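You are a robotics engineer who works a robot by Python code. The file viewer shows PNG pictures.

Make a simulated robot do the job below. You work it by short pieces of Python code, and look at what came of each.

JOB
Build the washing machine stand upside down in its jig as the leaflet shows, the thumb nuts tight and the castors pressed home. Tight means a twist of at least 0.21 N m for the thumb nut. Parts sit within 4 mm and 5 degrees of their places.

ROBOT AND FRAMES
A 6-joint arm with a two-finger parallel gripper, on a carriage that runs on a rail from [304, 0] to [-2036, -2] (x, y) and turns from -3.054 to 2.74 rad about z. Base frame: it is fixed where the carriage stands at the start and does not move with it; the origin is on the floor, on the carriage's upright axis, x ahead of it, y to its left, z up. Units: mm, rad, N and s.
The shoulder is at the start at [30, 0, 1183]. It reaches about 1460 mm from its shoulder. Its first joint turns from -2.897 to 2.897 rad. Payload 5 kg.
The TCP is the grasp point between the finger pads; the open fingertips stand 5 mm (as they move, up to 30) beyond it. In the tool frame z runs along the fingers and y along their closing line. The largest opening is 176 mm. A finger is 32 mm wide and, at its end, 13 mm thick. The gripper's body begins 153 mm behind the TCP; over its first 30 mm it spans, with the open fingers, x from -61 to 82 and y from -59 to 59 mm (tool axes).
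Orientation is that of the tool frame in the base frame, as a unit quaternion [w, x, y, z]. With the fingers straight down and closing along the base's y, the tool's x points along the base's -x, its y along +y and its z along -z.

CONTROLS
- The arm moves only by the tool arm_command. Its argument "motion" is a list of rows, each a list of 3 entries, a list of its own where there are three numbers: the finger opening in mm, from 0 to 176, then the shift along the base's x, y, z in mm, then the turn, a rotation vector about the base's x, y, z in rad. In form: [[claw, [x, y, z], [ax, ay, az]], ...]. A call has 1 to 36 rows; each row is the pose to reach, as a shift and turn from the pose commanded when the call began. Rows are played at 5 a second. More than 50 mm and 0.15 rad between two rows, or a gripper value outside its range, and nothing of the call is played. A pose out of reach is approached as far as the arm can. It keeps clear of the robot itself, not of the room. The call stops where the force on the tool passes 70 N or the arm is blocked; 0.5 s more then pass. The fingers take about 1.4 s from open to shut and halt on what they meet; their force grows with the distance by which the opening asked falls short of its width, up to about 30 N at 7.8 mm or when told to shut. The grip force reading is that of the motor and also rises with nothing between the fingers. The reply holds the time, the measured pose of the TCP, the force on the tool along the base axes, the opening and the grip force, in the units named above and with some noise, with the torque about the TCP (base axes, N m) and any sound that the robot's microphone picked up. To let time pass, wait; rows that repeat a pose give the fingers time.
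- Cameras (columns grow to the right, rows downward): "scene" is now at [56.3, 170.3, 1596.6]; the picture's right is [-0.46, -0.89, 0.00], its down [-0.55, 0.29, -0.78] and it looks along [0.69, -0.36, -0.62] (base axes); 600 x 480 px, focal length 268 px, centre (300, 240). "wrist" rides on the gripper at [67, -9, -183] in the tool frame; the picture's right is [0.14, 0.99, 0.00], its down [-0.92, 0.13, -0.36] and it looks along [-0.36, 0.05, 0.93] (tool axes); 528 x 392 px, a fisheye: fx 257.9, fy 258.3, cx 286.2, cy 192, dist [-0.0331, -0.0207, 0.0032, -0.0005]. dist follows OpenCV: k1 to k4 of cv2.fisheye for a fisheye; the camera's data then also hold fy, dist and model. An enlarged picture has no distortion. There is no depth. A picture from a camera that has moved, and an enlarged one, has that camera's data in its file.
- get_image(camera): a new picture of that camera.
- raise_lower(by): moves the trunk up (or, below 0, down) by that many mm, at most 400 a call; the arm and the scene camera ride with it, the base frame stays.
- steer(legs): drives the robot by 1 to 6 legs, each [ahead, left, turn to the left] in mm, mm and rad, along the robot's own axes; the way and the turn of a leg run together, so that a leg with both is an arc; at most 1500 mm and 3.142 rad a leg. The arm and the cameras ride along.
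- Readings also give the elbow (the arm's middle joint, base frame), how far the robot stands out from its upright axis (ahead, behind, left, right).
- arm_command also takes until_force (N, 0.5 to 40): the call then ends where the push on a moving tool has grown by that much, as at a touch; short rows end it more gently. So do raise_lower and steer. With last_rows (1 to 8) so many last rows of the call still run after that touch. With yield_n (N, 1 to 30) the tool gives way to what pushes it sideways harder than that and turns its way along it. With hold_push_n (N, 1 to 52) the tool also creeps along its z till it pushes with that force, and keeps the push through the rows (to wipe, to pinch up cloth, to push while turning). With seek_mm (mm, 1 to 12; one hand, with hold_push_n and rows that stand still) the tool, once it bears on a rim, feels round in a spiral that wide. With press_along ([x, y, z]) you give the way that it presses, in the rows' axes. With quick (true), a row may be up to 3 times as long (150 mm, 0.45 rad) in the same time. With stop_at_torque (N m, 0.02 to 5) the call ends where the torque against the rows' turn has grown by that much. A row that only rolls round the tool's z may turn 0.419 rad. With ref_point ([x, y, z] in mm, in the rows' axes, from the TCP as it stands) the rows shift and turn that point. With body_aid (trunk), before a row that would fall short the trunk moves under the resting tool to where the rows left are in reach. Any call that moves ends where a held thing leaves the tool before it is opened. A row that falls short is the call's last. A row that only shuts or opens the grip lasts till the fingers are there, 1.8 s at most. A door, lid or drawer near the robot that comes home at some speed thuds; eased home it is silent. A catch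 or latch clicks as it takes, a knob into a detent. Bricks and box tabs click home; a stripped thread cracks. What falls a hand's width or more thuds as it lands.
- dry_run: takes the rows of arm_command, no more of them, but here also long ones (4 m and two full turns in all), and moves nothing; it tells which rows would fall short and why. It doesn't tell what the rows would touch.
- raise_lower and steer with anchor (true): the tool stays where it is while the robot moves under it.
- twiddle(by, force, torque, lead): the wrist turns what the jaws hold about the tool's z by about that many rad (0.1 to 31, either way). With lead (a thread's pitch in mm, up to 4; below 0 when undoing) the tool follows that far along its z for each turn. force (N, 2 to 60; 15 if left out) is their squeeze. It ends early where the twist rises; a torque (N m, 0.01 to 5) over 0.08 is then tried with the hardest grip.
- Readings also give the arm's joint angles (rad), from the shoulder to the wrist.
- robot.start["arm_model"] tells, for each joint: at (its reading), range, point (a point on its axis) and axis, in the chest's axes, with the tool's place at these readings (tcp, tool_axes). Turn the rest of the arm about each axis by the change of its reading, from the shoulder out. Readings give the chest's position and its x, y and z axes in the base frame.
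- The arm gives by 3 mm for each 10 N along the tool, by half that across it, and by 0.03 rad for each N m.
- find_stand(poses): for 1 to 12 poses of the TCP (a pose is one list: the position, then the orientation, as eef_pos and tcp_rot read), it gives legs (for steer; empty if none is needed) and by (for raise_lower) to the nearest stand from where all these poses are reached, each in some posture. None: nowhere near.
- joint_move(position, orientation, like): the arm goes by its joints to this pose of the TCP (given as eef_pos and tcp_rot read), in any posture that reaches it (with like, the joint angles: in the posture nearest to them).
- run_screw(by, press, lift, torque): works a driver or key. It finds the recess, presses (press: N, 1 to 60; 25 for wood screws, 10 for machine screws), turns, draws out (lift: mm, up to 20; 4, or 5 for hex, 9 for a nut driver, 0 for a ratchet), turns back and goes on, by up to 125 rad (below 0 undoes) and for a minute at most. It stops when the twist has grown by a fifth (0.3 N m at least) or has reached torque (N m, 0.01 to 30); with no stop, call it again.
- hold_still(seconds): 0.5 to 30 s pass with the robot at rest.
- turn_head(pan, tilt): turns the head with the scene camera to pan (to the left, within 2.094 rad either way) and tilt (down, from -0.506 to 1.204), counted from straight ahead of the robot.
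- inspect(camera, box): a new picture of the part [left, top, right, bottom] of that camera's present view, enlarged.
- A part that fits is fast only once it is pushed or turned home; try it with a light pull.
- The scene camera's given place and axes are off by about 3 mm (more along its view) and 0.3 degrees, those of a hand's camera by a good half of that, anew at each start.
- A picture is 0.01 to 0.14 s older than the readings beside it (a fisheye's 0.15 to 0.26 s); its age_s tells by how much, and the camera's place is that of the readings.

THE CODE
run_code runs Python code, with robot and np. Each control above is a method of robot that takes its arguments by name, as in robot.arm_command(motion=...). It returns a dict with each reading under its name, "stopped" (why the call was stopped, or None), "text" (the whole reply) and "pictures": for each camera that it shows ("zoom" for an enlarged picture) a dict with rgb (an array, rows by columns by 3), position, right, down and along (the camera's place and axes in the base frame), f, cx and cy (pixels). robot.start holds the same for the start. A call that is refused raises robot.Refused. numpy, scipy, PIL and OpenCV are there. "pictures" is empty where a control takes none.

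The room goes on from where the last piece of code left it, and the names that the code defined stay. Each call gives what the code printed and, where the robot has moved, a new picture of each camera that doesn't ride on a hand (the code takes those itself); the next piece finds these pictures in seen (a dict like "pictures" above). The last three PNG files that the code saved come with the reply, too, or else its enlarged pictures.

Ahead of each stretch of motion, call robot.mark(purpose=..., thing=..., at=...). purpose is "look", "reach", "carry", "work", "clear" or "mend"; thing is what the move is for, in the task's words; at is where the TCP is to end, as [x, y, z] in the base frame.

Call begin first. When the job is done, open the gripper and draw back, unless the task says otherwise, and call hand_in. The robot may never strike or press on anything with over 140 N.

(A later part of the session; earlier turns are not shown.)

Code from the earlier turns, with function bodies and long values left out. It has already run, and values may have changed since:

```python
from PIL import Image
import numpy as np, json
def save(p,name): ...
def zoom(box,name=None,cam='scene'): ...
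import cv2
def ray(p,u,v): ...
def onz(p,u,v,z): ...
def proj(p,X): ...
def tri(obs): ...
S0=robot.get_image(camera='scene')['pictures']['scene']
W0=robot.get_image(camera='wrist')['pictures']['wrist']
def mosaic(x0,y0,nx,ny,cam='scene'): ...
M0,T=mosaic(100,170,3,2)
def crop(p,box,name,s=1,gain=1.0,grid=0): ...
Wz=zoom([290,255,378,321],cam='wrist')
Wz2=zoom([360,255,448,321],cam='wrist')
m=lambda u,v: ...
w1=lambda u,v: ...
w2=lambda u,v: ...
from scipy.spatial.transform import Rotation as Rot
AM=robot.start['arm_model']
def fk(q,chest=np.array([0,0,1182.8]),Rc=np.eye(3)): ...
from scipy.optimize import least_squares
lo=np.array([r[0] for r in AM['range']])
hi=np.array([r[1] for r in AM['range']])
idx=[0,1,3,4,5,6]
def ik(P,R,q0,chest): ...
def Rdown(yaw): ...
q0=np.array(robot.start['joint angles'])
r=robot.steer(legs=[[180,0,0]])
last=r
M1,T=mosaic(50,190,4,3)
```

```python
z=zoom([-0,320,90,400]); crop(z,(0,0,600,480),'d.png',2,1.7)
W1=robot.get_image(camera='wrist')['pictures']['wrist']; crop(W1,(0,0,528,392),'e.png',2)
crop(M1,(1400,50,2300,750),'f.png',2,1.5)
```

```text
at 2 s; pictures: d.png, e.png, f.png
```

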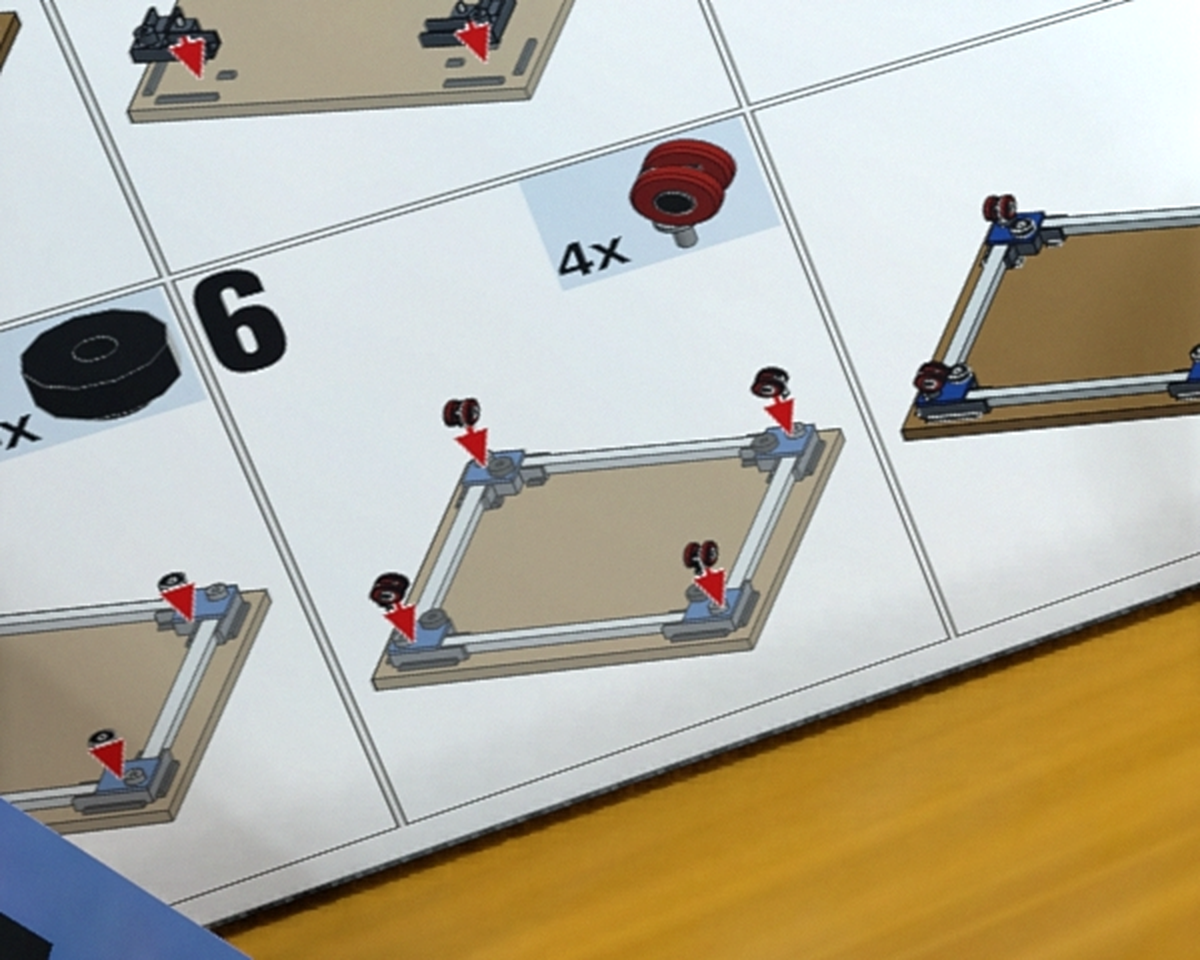

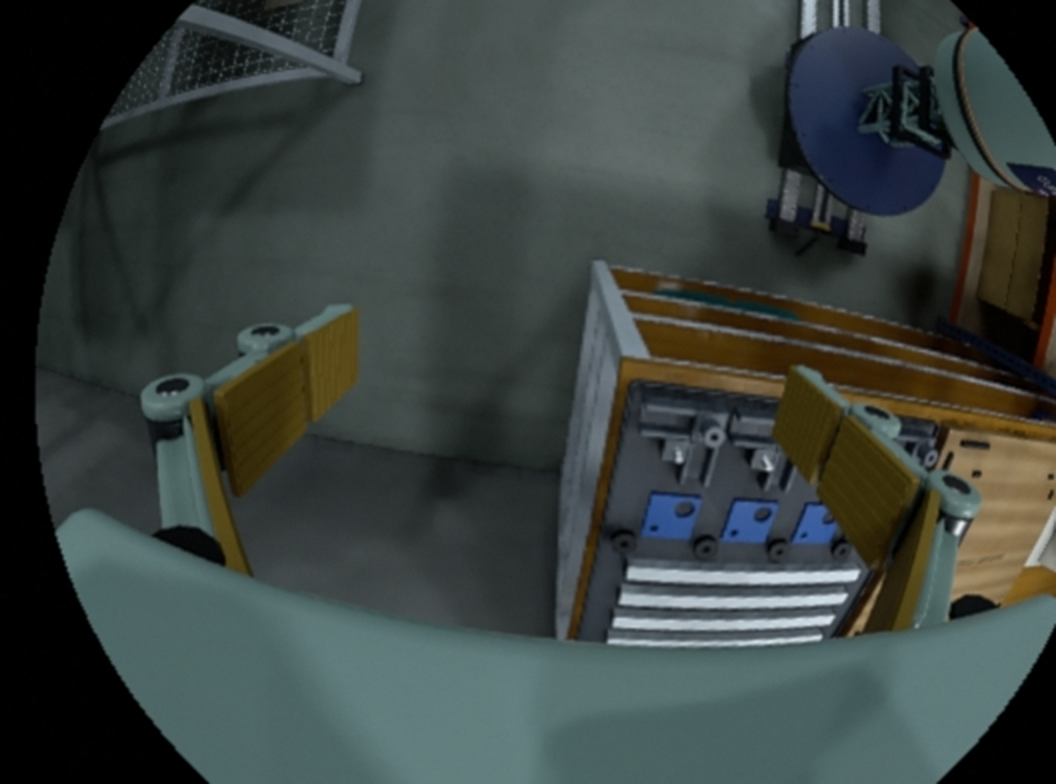

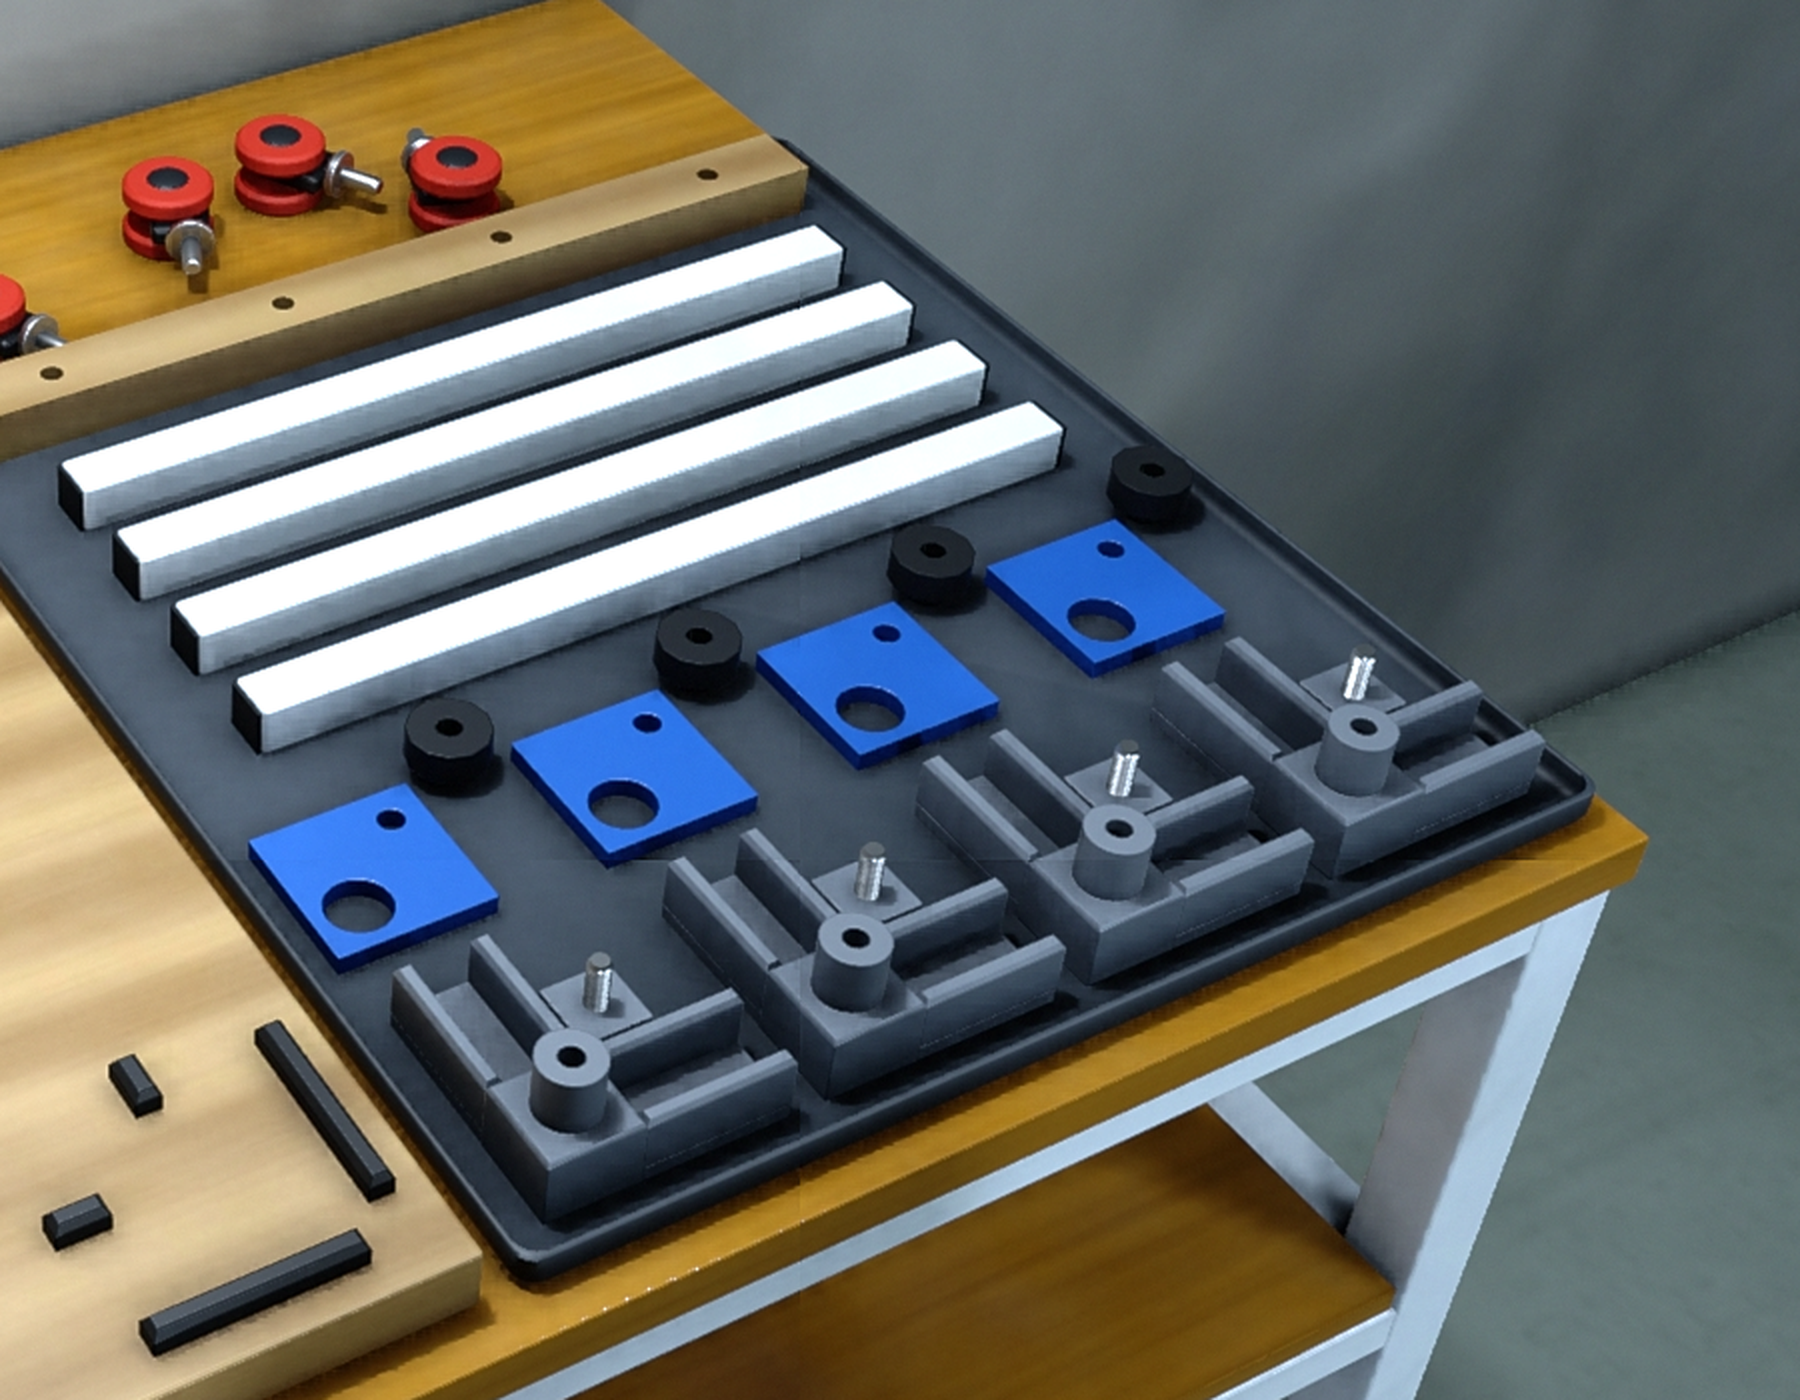

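```python
np.set_printoptions(precision=4,suppress=True,linewidth=170)
for i in range(4):
    r=robot.get_image(camera='wrist');p=r['pictures']['wrist'];print(r.get('eef_pos'),r.get('tcp_rot'),p['position'],p['along'],p['right'])
for i in range(3):
    r=robot.get_image(camera='scene');p=r['pictures']['scene'];print(p['position'],p['along'],p['right'])
print(r.keys()); print(M1['position'],M1['along'],M0['position'],M0['along'])
np.set_printoptions(precision=2,suppress=True,linewidth=170)
def ortho(p,z,xr,yr,s=2,gain=1.5,name=None,grid=None):
    # picture: up=+x, left=+y
    xs=np.arange(xr[1],xr[0],-1/s);ys=np.arange(yr[1],yr[0],-1/s)
    Y,X=np.meshgrid(ys,xs);P=np.stack([X.ravel(),Y.ravel(),np.full(X.size,z)],1)
    uv=proj(p,P).reshape(X.shape+(2,)).astype(np.float32)-0.5
    im=cv2.remap(np.ascontiguousarray(p['rgb']),uv[...,0],uv[...,1],cv2.INTER_CUBIC)
    im=np.clip(im*float(gain),0,255).astype(np.uint8)
    if grid:
        for x in np.arange(np.ceil(xr[0]/grid)*grid,xr[1],grid):
            v=int(round((xr[1]-x)*s));cv2.line(im,(0,v),(12,v),(255,255,0),1);cv2.putText(im,'%d'%x,(14,v+4),0,0.4,(255,255,0),1)
        for y in np.arange(np.ceil(yr[0]/grid)*grid,yr[1],grid):
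            u=int(round((yr[1]-y)*s));cv2.line(im,(u,0),(u,12),(255,255,0),1);cv2.putText(im,'%d'%y,(u-12,24),0,0.4,(255,255,0),1)
    if name: Image.fromarray(im).save(name)
    return im
ortho(M1,874,(700,1200),(-190,310),3,1.6,'a.png',50)
z=zoom([108,308,162,358]); crop(z,(0,0,600,480),'b.png',2,1.7)
```

```text
None None [ 537.7 -680.2 1333.6] [ 0.3576  0.0491 -0.9325] [-0.1369  0.9906 -0.0003]
None None [ 537.7 -680.2 1333.6] [ 0.3576  0.0491 -0.9325] [-0.1369  0.9906 -0.0003]
None None [ 537.7 -680.2 1333.6] [ 0.3576  0.0491 -0.9325] [-0.1369  0.9906 -0.0003]
None None [ 537.7 -680.2 1333.6] [ 0.3576  0.0491 -0.9325] [-0.1369  0.9906 -0.0003]
[ 238.2  170.1 1596.6] [ 0.694  -0.3629 -0.6219] [-0.4634 -0.8862  0.    ]
[ 238.2  170.1 1596.6] [ 0.694  -0.3629 -0.6219] [-0.4634 -0.8862  0.    ]
[ 238.2  170.1 1596.6] [ 0.694  -0.3629 -0.6219] [-0.4634 -0.8862  0.    ]
dict_keys(['stopped', 'text', 'taken', 'pictures'])
[ 238.2  170.1 1596.6] [ 0.694  -0.3629 -0.6219] [  56.3  170.3 1596.6] [ 0.6947 -0.3617 -0.6217]
at 2 s; pictures: a.png, b.png
```

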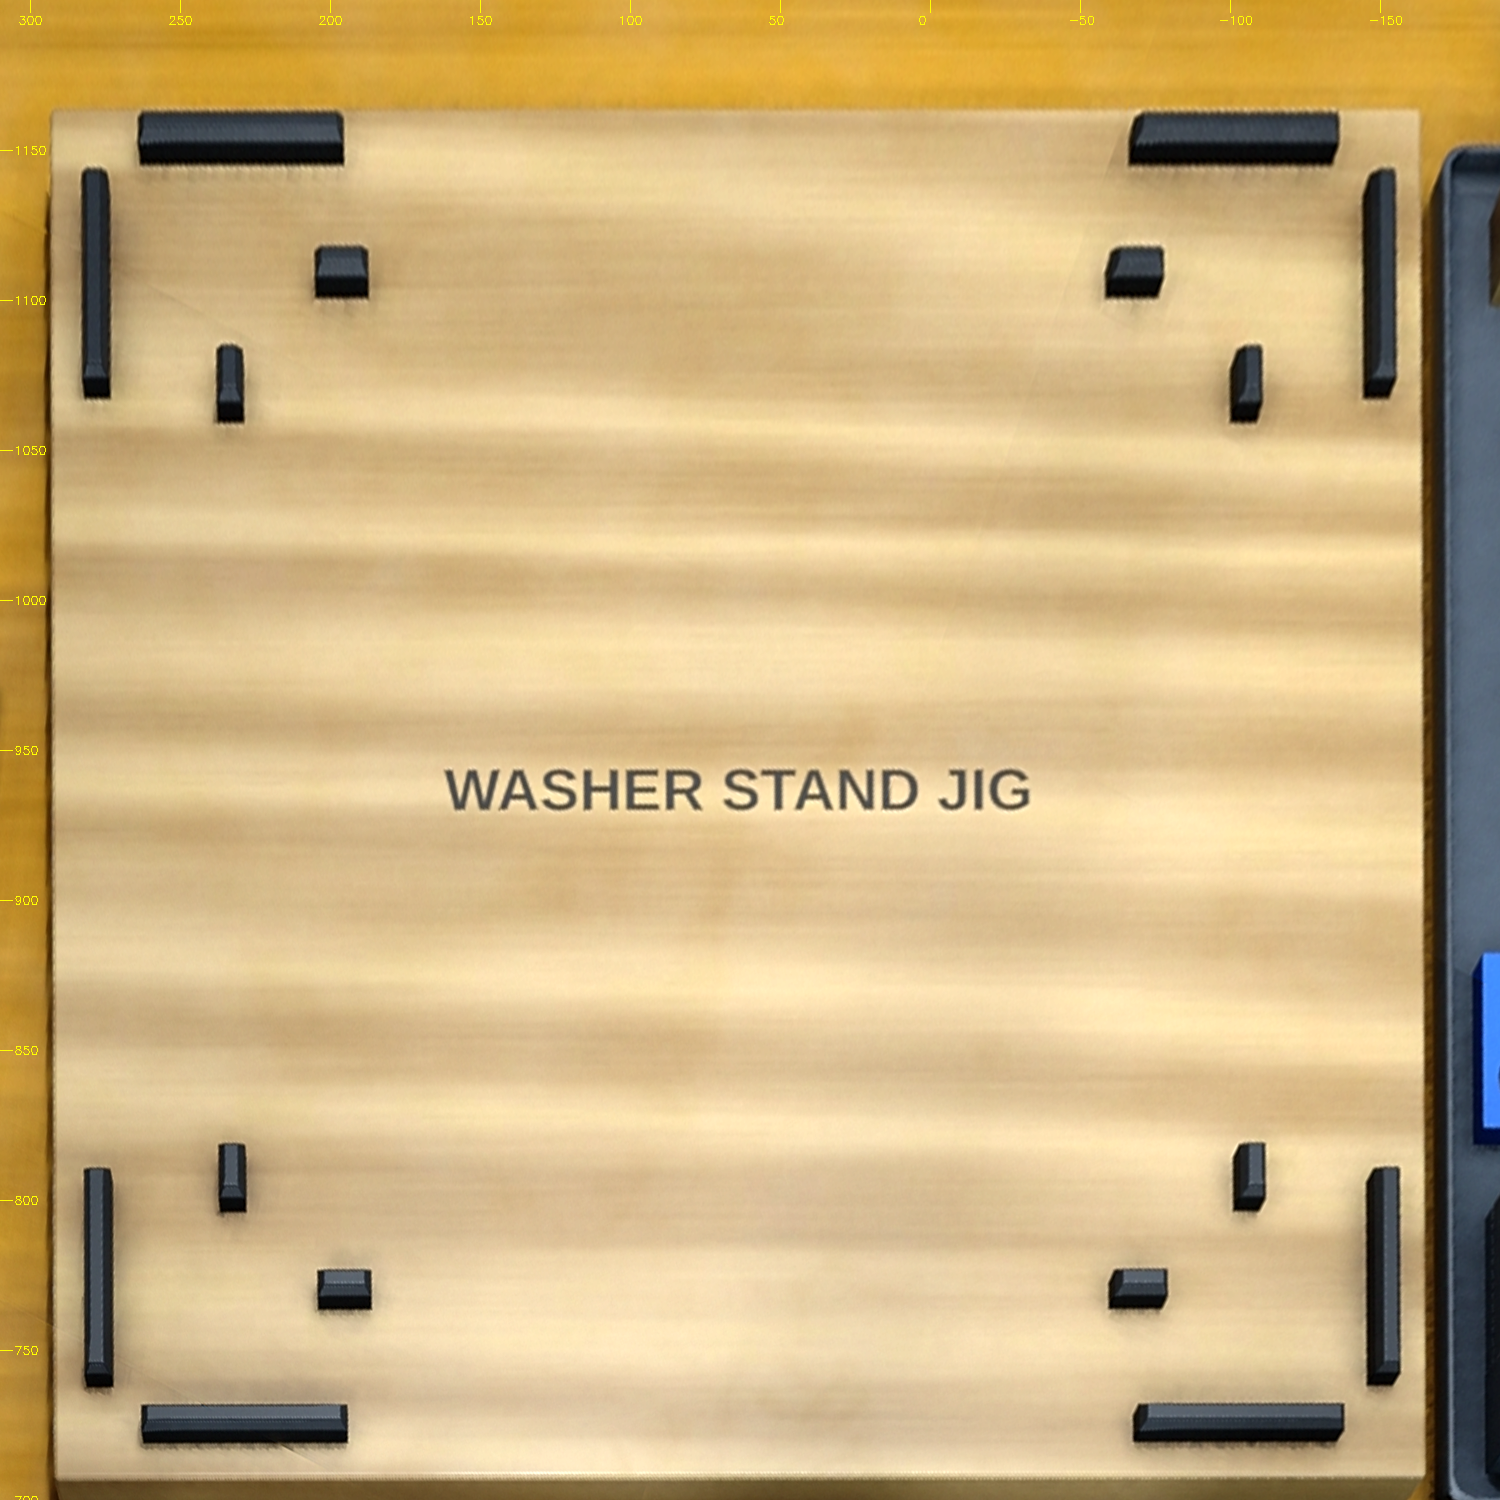

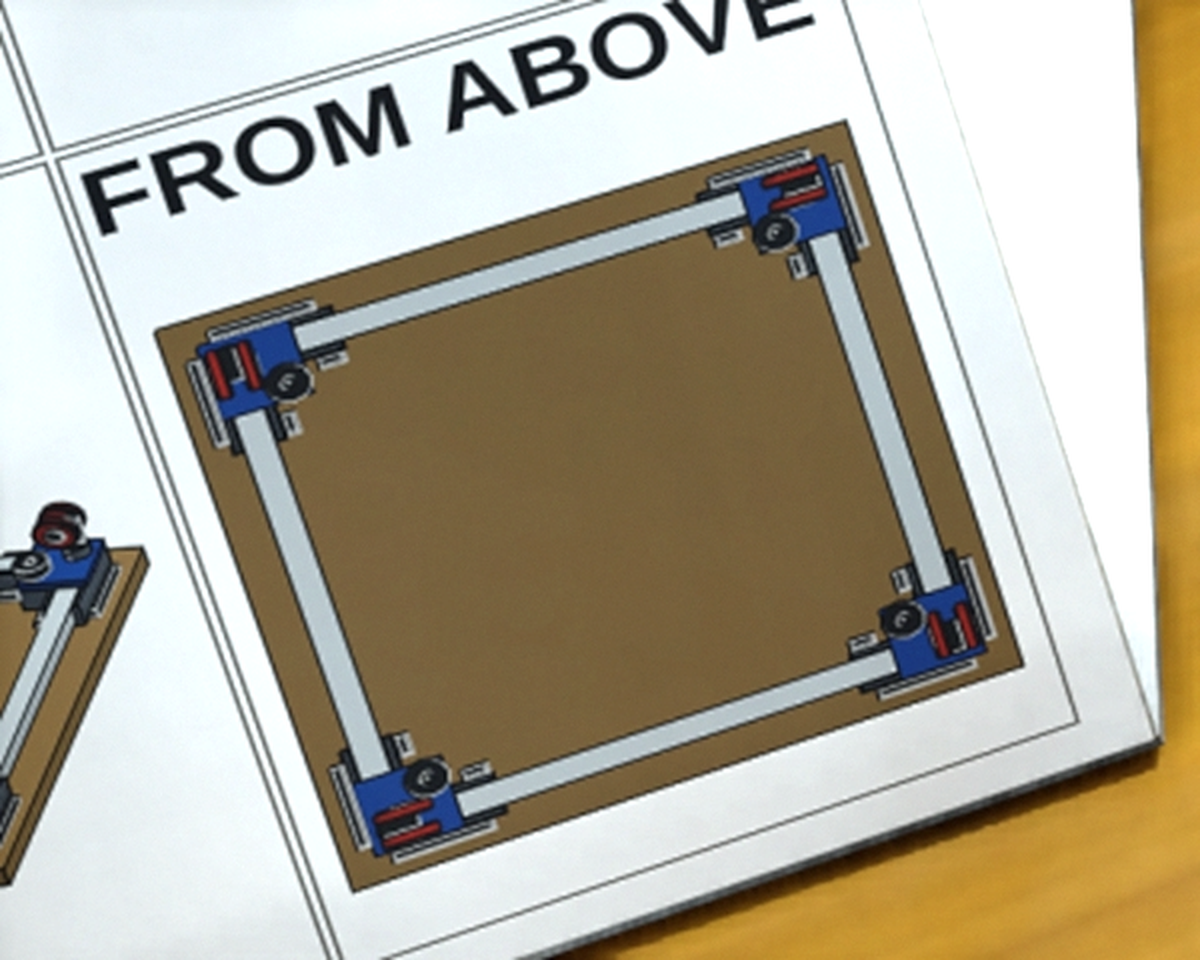

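```python
from scipy.spatial.transform import Slerp
def Rcam(p):
    R=np.stack([p['right'],p['down'],p['along']],1); U,_,V=np.linalg.svd(R); return U@V
def q2R(q): return Rot.from_quat([q[1],q[2],q[3],q[0]]).as_matrix()
Rt0=np.array(AM['tool_axes']).T; U,_,V=np.linalg.svd(Rt0); Rt0=U@V
MR=Rt0.T@Rcam(W0); Mt=np.array([67.4,-9.2,-183.0])
LOG=[]
def wimg(): return robot.get_image(camera='wrist')['pictures']['wrist']
def toolof(p):
    R=Rcam(p)@MR.T; return np.array(p['position'])-R@Mt,R
def pose(): return toolof(wimg())
def yawof(R): return np.arctan2(-R[0,1],R[1,1])
def tiltof(R): return Rot.from_matrix(R@Rdown(yawof(R)).T).as_rotvec()
OPEN=176.
def plan(keys,P0,R0,o0,blend=30,vmax=46,wmax=0.14,ease=True):
    # keys: (P,R or yaw or None,opening or None)
    Ps=[np.array(P0,float)];Rs=[R0];Os=[o0]
    for P,R,o in keys:
        Ps.append(np.array(P,float));Rs.append(Rs[-1] if R is None else (Rdown(R) if np.isscalar(R) else R));Os.append(Os[-1] if o is None else o)
    n=len(Ps)-1;Ps=np.array(Ps);sl=Slerp(np.arange(n+1),Rot.from_matrix(np.array(Rs)))
    t=np.linspace(0,n,400*n+1);P=np.stack([np.interp(t,np.arange(n+1),Ps[:,k]) for k in range(3)],1)
    for i in range(1,n):
        la=np.linalg.norm(Ps[i]-Ps[i-1]);lb=np.linalg.norm(Ps[i+1]-Ps[i])
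        if min(la,lb)<1e-6: continue
        b=min(blend,.5*la,.5*lb);fa=b/la;fb=b/lb
        A=Ps[i]+(Ps[i-1]-Ps[i])*fa;B=Ps[i]+(Ps[i+1]-Ps[i])*fb
        k=(t>=i-fa)&(t<=i+fb);u=np.where(t[k]<i,.5*(t[k]-(i-fa))/fa,.5+.5*(t[k]-i)/fb)[:,None]
        P[k]=(1-u)**2*A+2*u*(1-u)*Ps[i]+u*u*B
    R=sl(t);ds=np.maximum(np.linalg.norm(np.diff(P,axis=0),axis=1)/vmax,(R[1:]*R[:-1].inv()).magnitude()/wmax)
    s=np.r_[0,np.cumsum(ds+1e-9)];S=s[-1]
    N=1
    while True:
        w=np.ones(N)
        if ease:
            w=np.minimum(w,np.minimum(0.4*(np.arange(N)+1),0.3*(N-np.arange(N))))
        if w.sum()>=S: break
        N+=1
    ss=np.cumsum(w)/w.sum()*S;tt=np.clip(np.interp(ss,s,t),0,n)
    rows=[]
    for x in tt:
        p=np.array([np.interp(x,t,P[:,k]) for k in range(3)])
        rows.append([float(np.interp(x,np.arange(n+1),Os)),[float(v) for v in p-Ps[0]],[float(v) for v in (sl(x)*Rot.from_matrix(R0).inv()).as_rotvec()]])
    return rows,Os[-1]
def report(r):
    global last,W
    last=r;W=wimg();P,R=toolof(W);LOG.append((r,W))
    extra=[l for l in r['text'].split('\n') if not l.startswith(('clock','eef_pos','tcp_rot','contact_force','wrist_torque','opening','grip_force','joint angles','elbow','trunk travel','robot x','stands out','chest','head pan'))]
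    print('t',r['clock'],'P',P,'yaw %.2f'%np.degrees(yawof(R)),'tilt',np.degrees(tiltof(R))[:2],'F',r['contact_force'],'T',r['wrist_torque'],'open',r['opening'],'grip',r['grip_force'],'stop',r['stopped'],extra)
def go(keys,blend=30,vmax=46,wmax=0.14,ease=True,hold=0,**kw):
    global OPEN
    P0,R0=pose();rows,o=plan(keys,P0,R0,OPEN,blend,vmax,wmax,ease)
    rows+= [rows[-1]]*hold
    while rows:
        part,rows=rows[:36],rows[36:]
        r=robot.arm_command(motion=part,**kw);OPEN=part[-1][0]
        if r['stopped']: break
        p,q=np.array(part[-1][1]),Rot.from_rotvec(part[-1][2])
        rows=[[a,[float(v) for v in np.array(b)-p],[float(v) for v in (Rot.from_rotvec(c)*q.inv()).as_rotvec()]] for a,b,c in rows]
    report(r);return r
def grip(o,n=1):
    global OPEN
    r=robot.arm_command(motion=[[float(o),[0,0,0],[0,0,0]]]*n);OPEN=float(o);report(r);return r
D=np.radians
# extra wrist tiles from here for calibration
W1z=[zoom(b,cam='wrist') for b in ([300,180,388,268],[455,205,525,275])]
robot.mark(purpose='reach',thing='corner block 1',at=[741,-212,975])
r=go([((741,-240,1030),D(-45),40),((741,-212,975),None,None)],blend=60)
print(r['pictures'].keys(), r['eef_pos'],r['tcp_rot'])
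W2=W;crop(W2,(0,0,528,392),'a.png',2)
```

```text
t 5.0 P [ 741.03 -212.41  974.53] yaw -45.16 tilt [-0.35  0.13] F [0.2, 0.0, -0.4] T [-0.03, -0.01, 0.0] open 40.0 grip 0.0 stop None ["joints allow a turn about the tool's z of: [2.618, -3.316]"]
dict_keys([]) [740.2, -210.6, 972.9] [-0.001, 0.384, 0.923, -0.003]
at 5 s; pictures: scene, a.png
```

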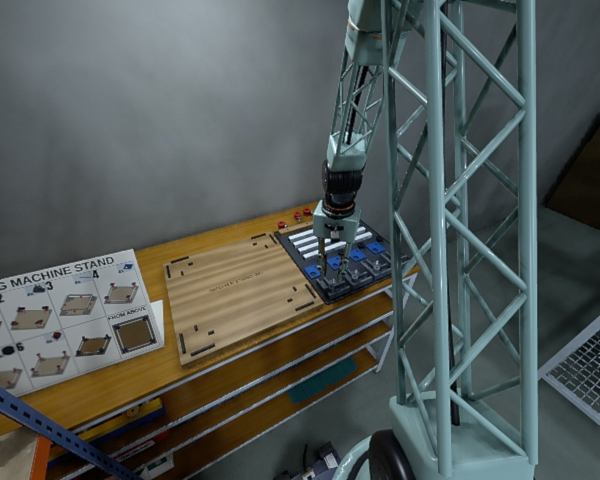

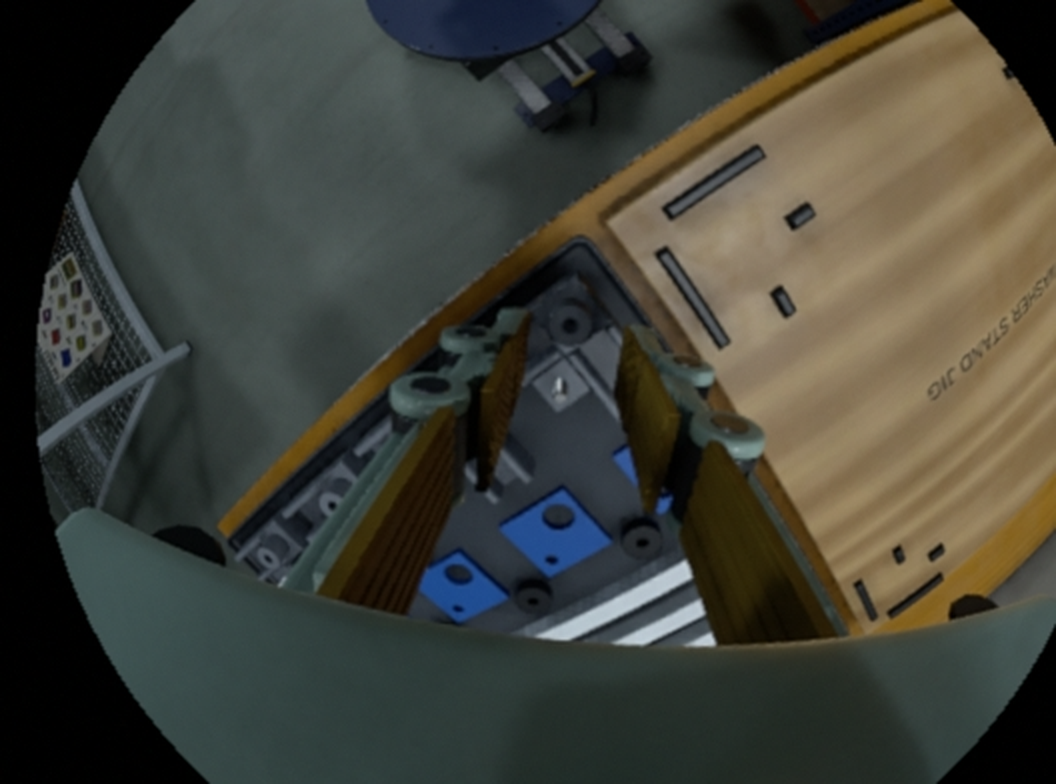

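```python
Z2a=zoom([240,125,330,215],cam='wrist');crop(Z2a,(0,0,528,528),'a.png',2,1.6)
Z2b=zoom([315,65,425,180],cam='wrist');crop(Z2b,(0,0,528,528),'b.png',2,1.3)
Z2c=zoom([205,225,335,320],cam='wrist');crop(Z2c,(0,0,528,528),'c.png',2,1.6)
Z2d=zoom([415,255,485,320],cam='wrist')
S2=zoom([290,220,390,300]);
for z in (Z2a,Z2b,Z2c,Z2d): print(z['f'],z['cx'],z['cy'],z['rgb'].shape,z['along'])
```

```text
1457.4 271.3 394.0 (528, 528, 3) [ 0.29 -0.22 -0.93]
912.9 -99.6 570.4 (528, 528, 3) [ 0.29 -0.22 -0.93]
917.2 333.1 -57.6 (528, 528, 3) [ 0.29 -0.22 -0.93]
829.8 -470.6 -171.8 (528, 528, 3) [ 0.29 -0.22 -0.93]
at 5 s; pictures: a.png, b.png, c.png
```

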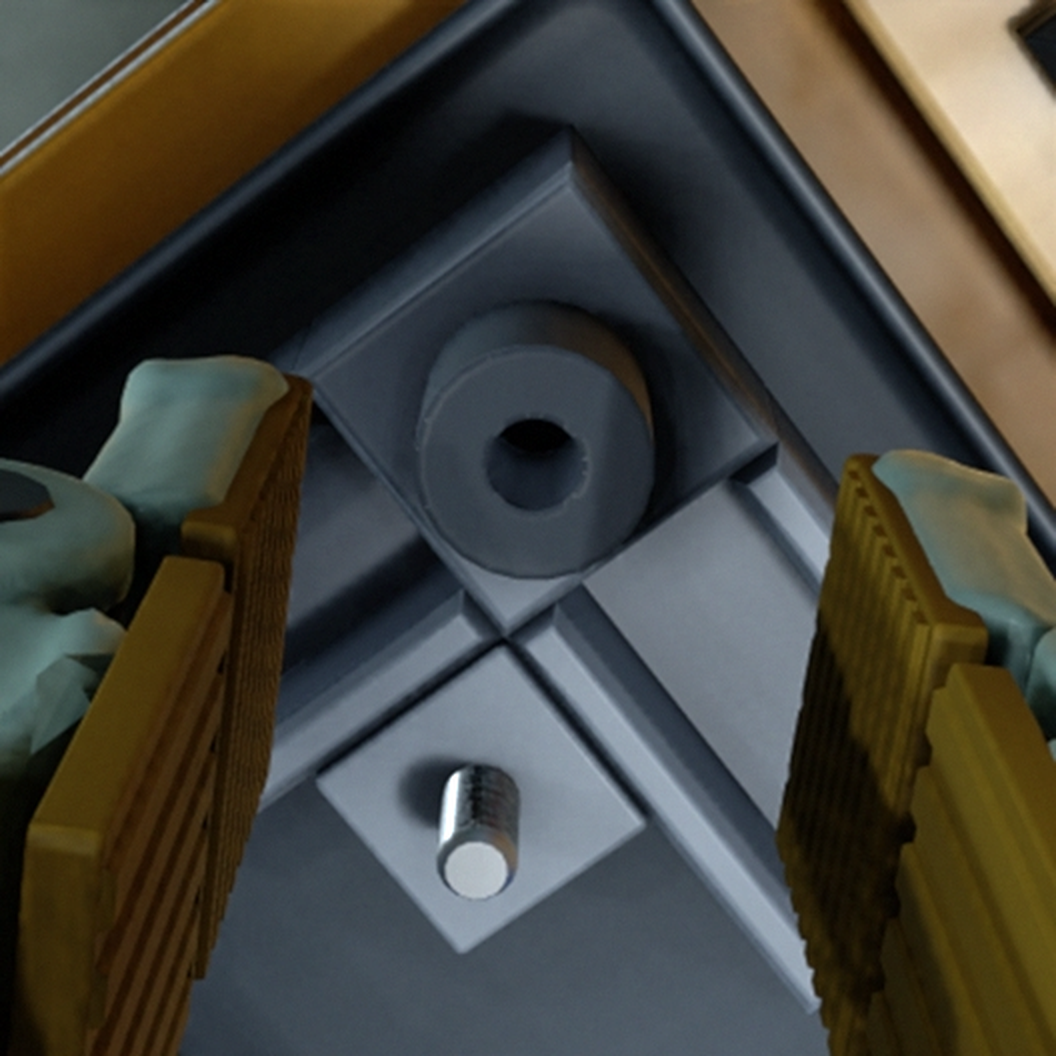

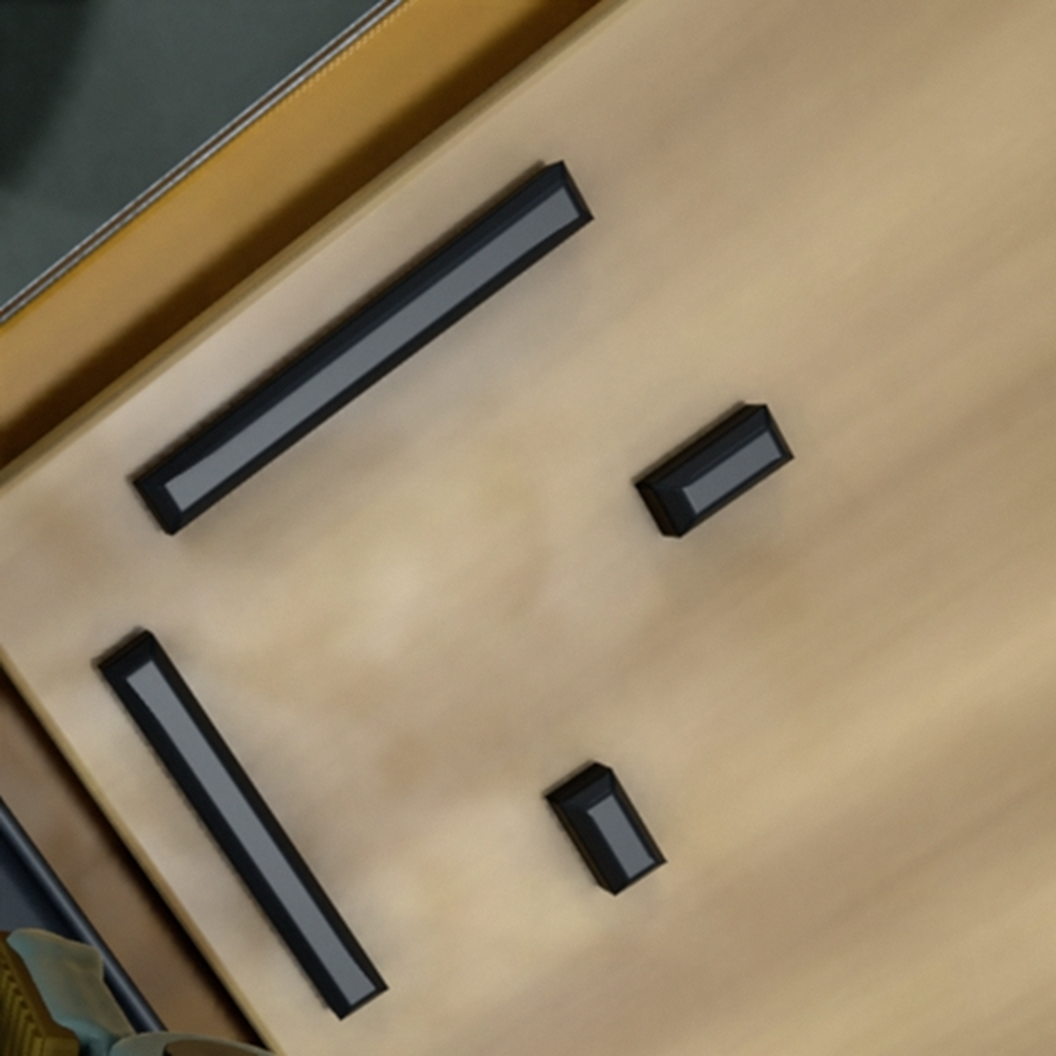

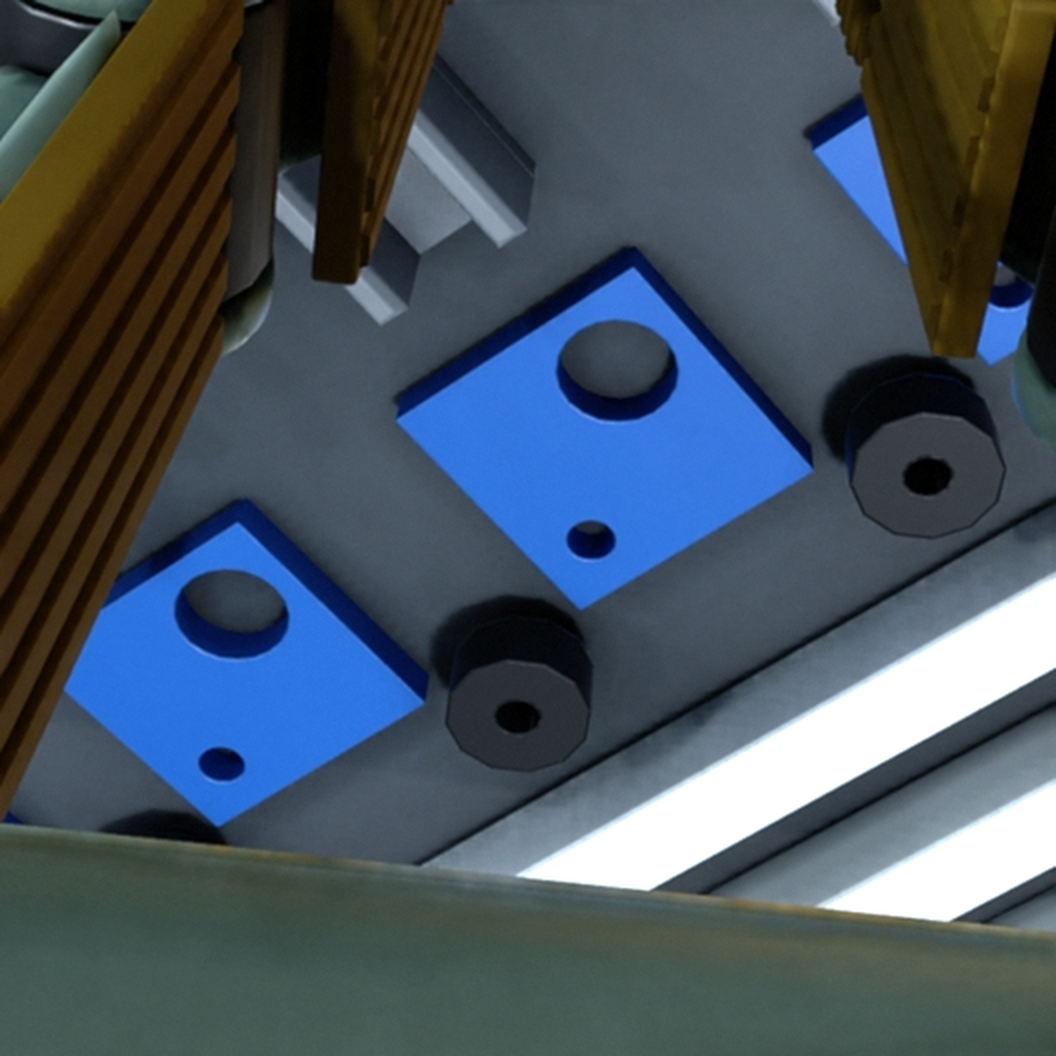

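```python
crop(W1z[0],(0,0,528,528),'a.png',2,1.5);crop(W1z[1],(0,0,528,528),'b.png',2,1.3)
crop(M1,(1400,540,1640,740),'c.png',5,2.0)
```

```text
at 5 s; pictures: a.png, b.png, c.png
```

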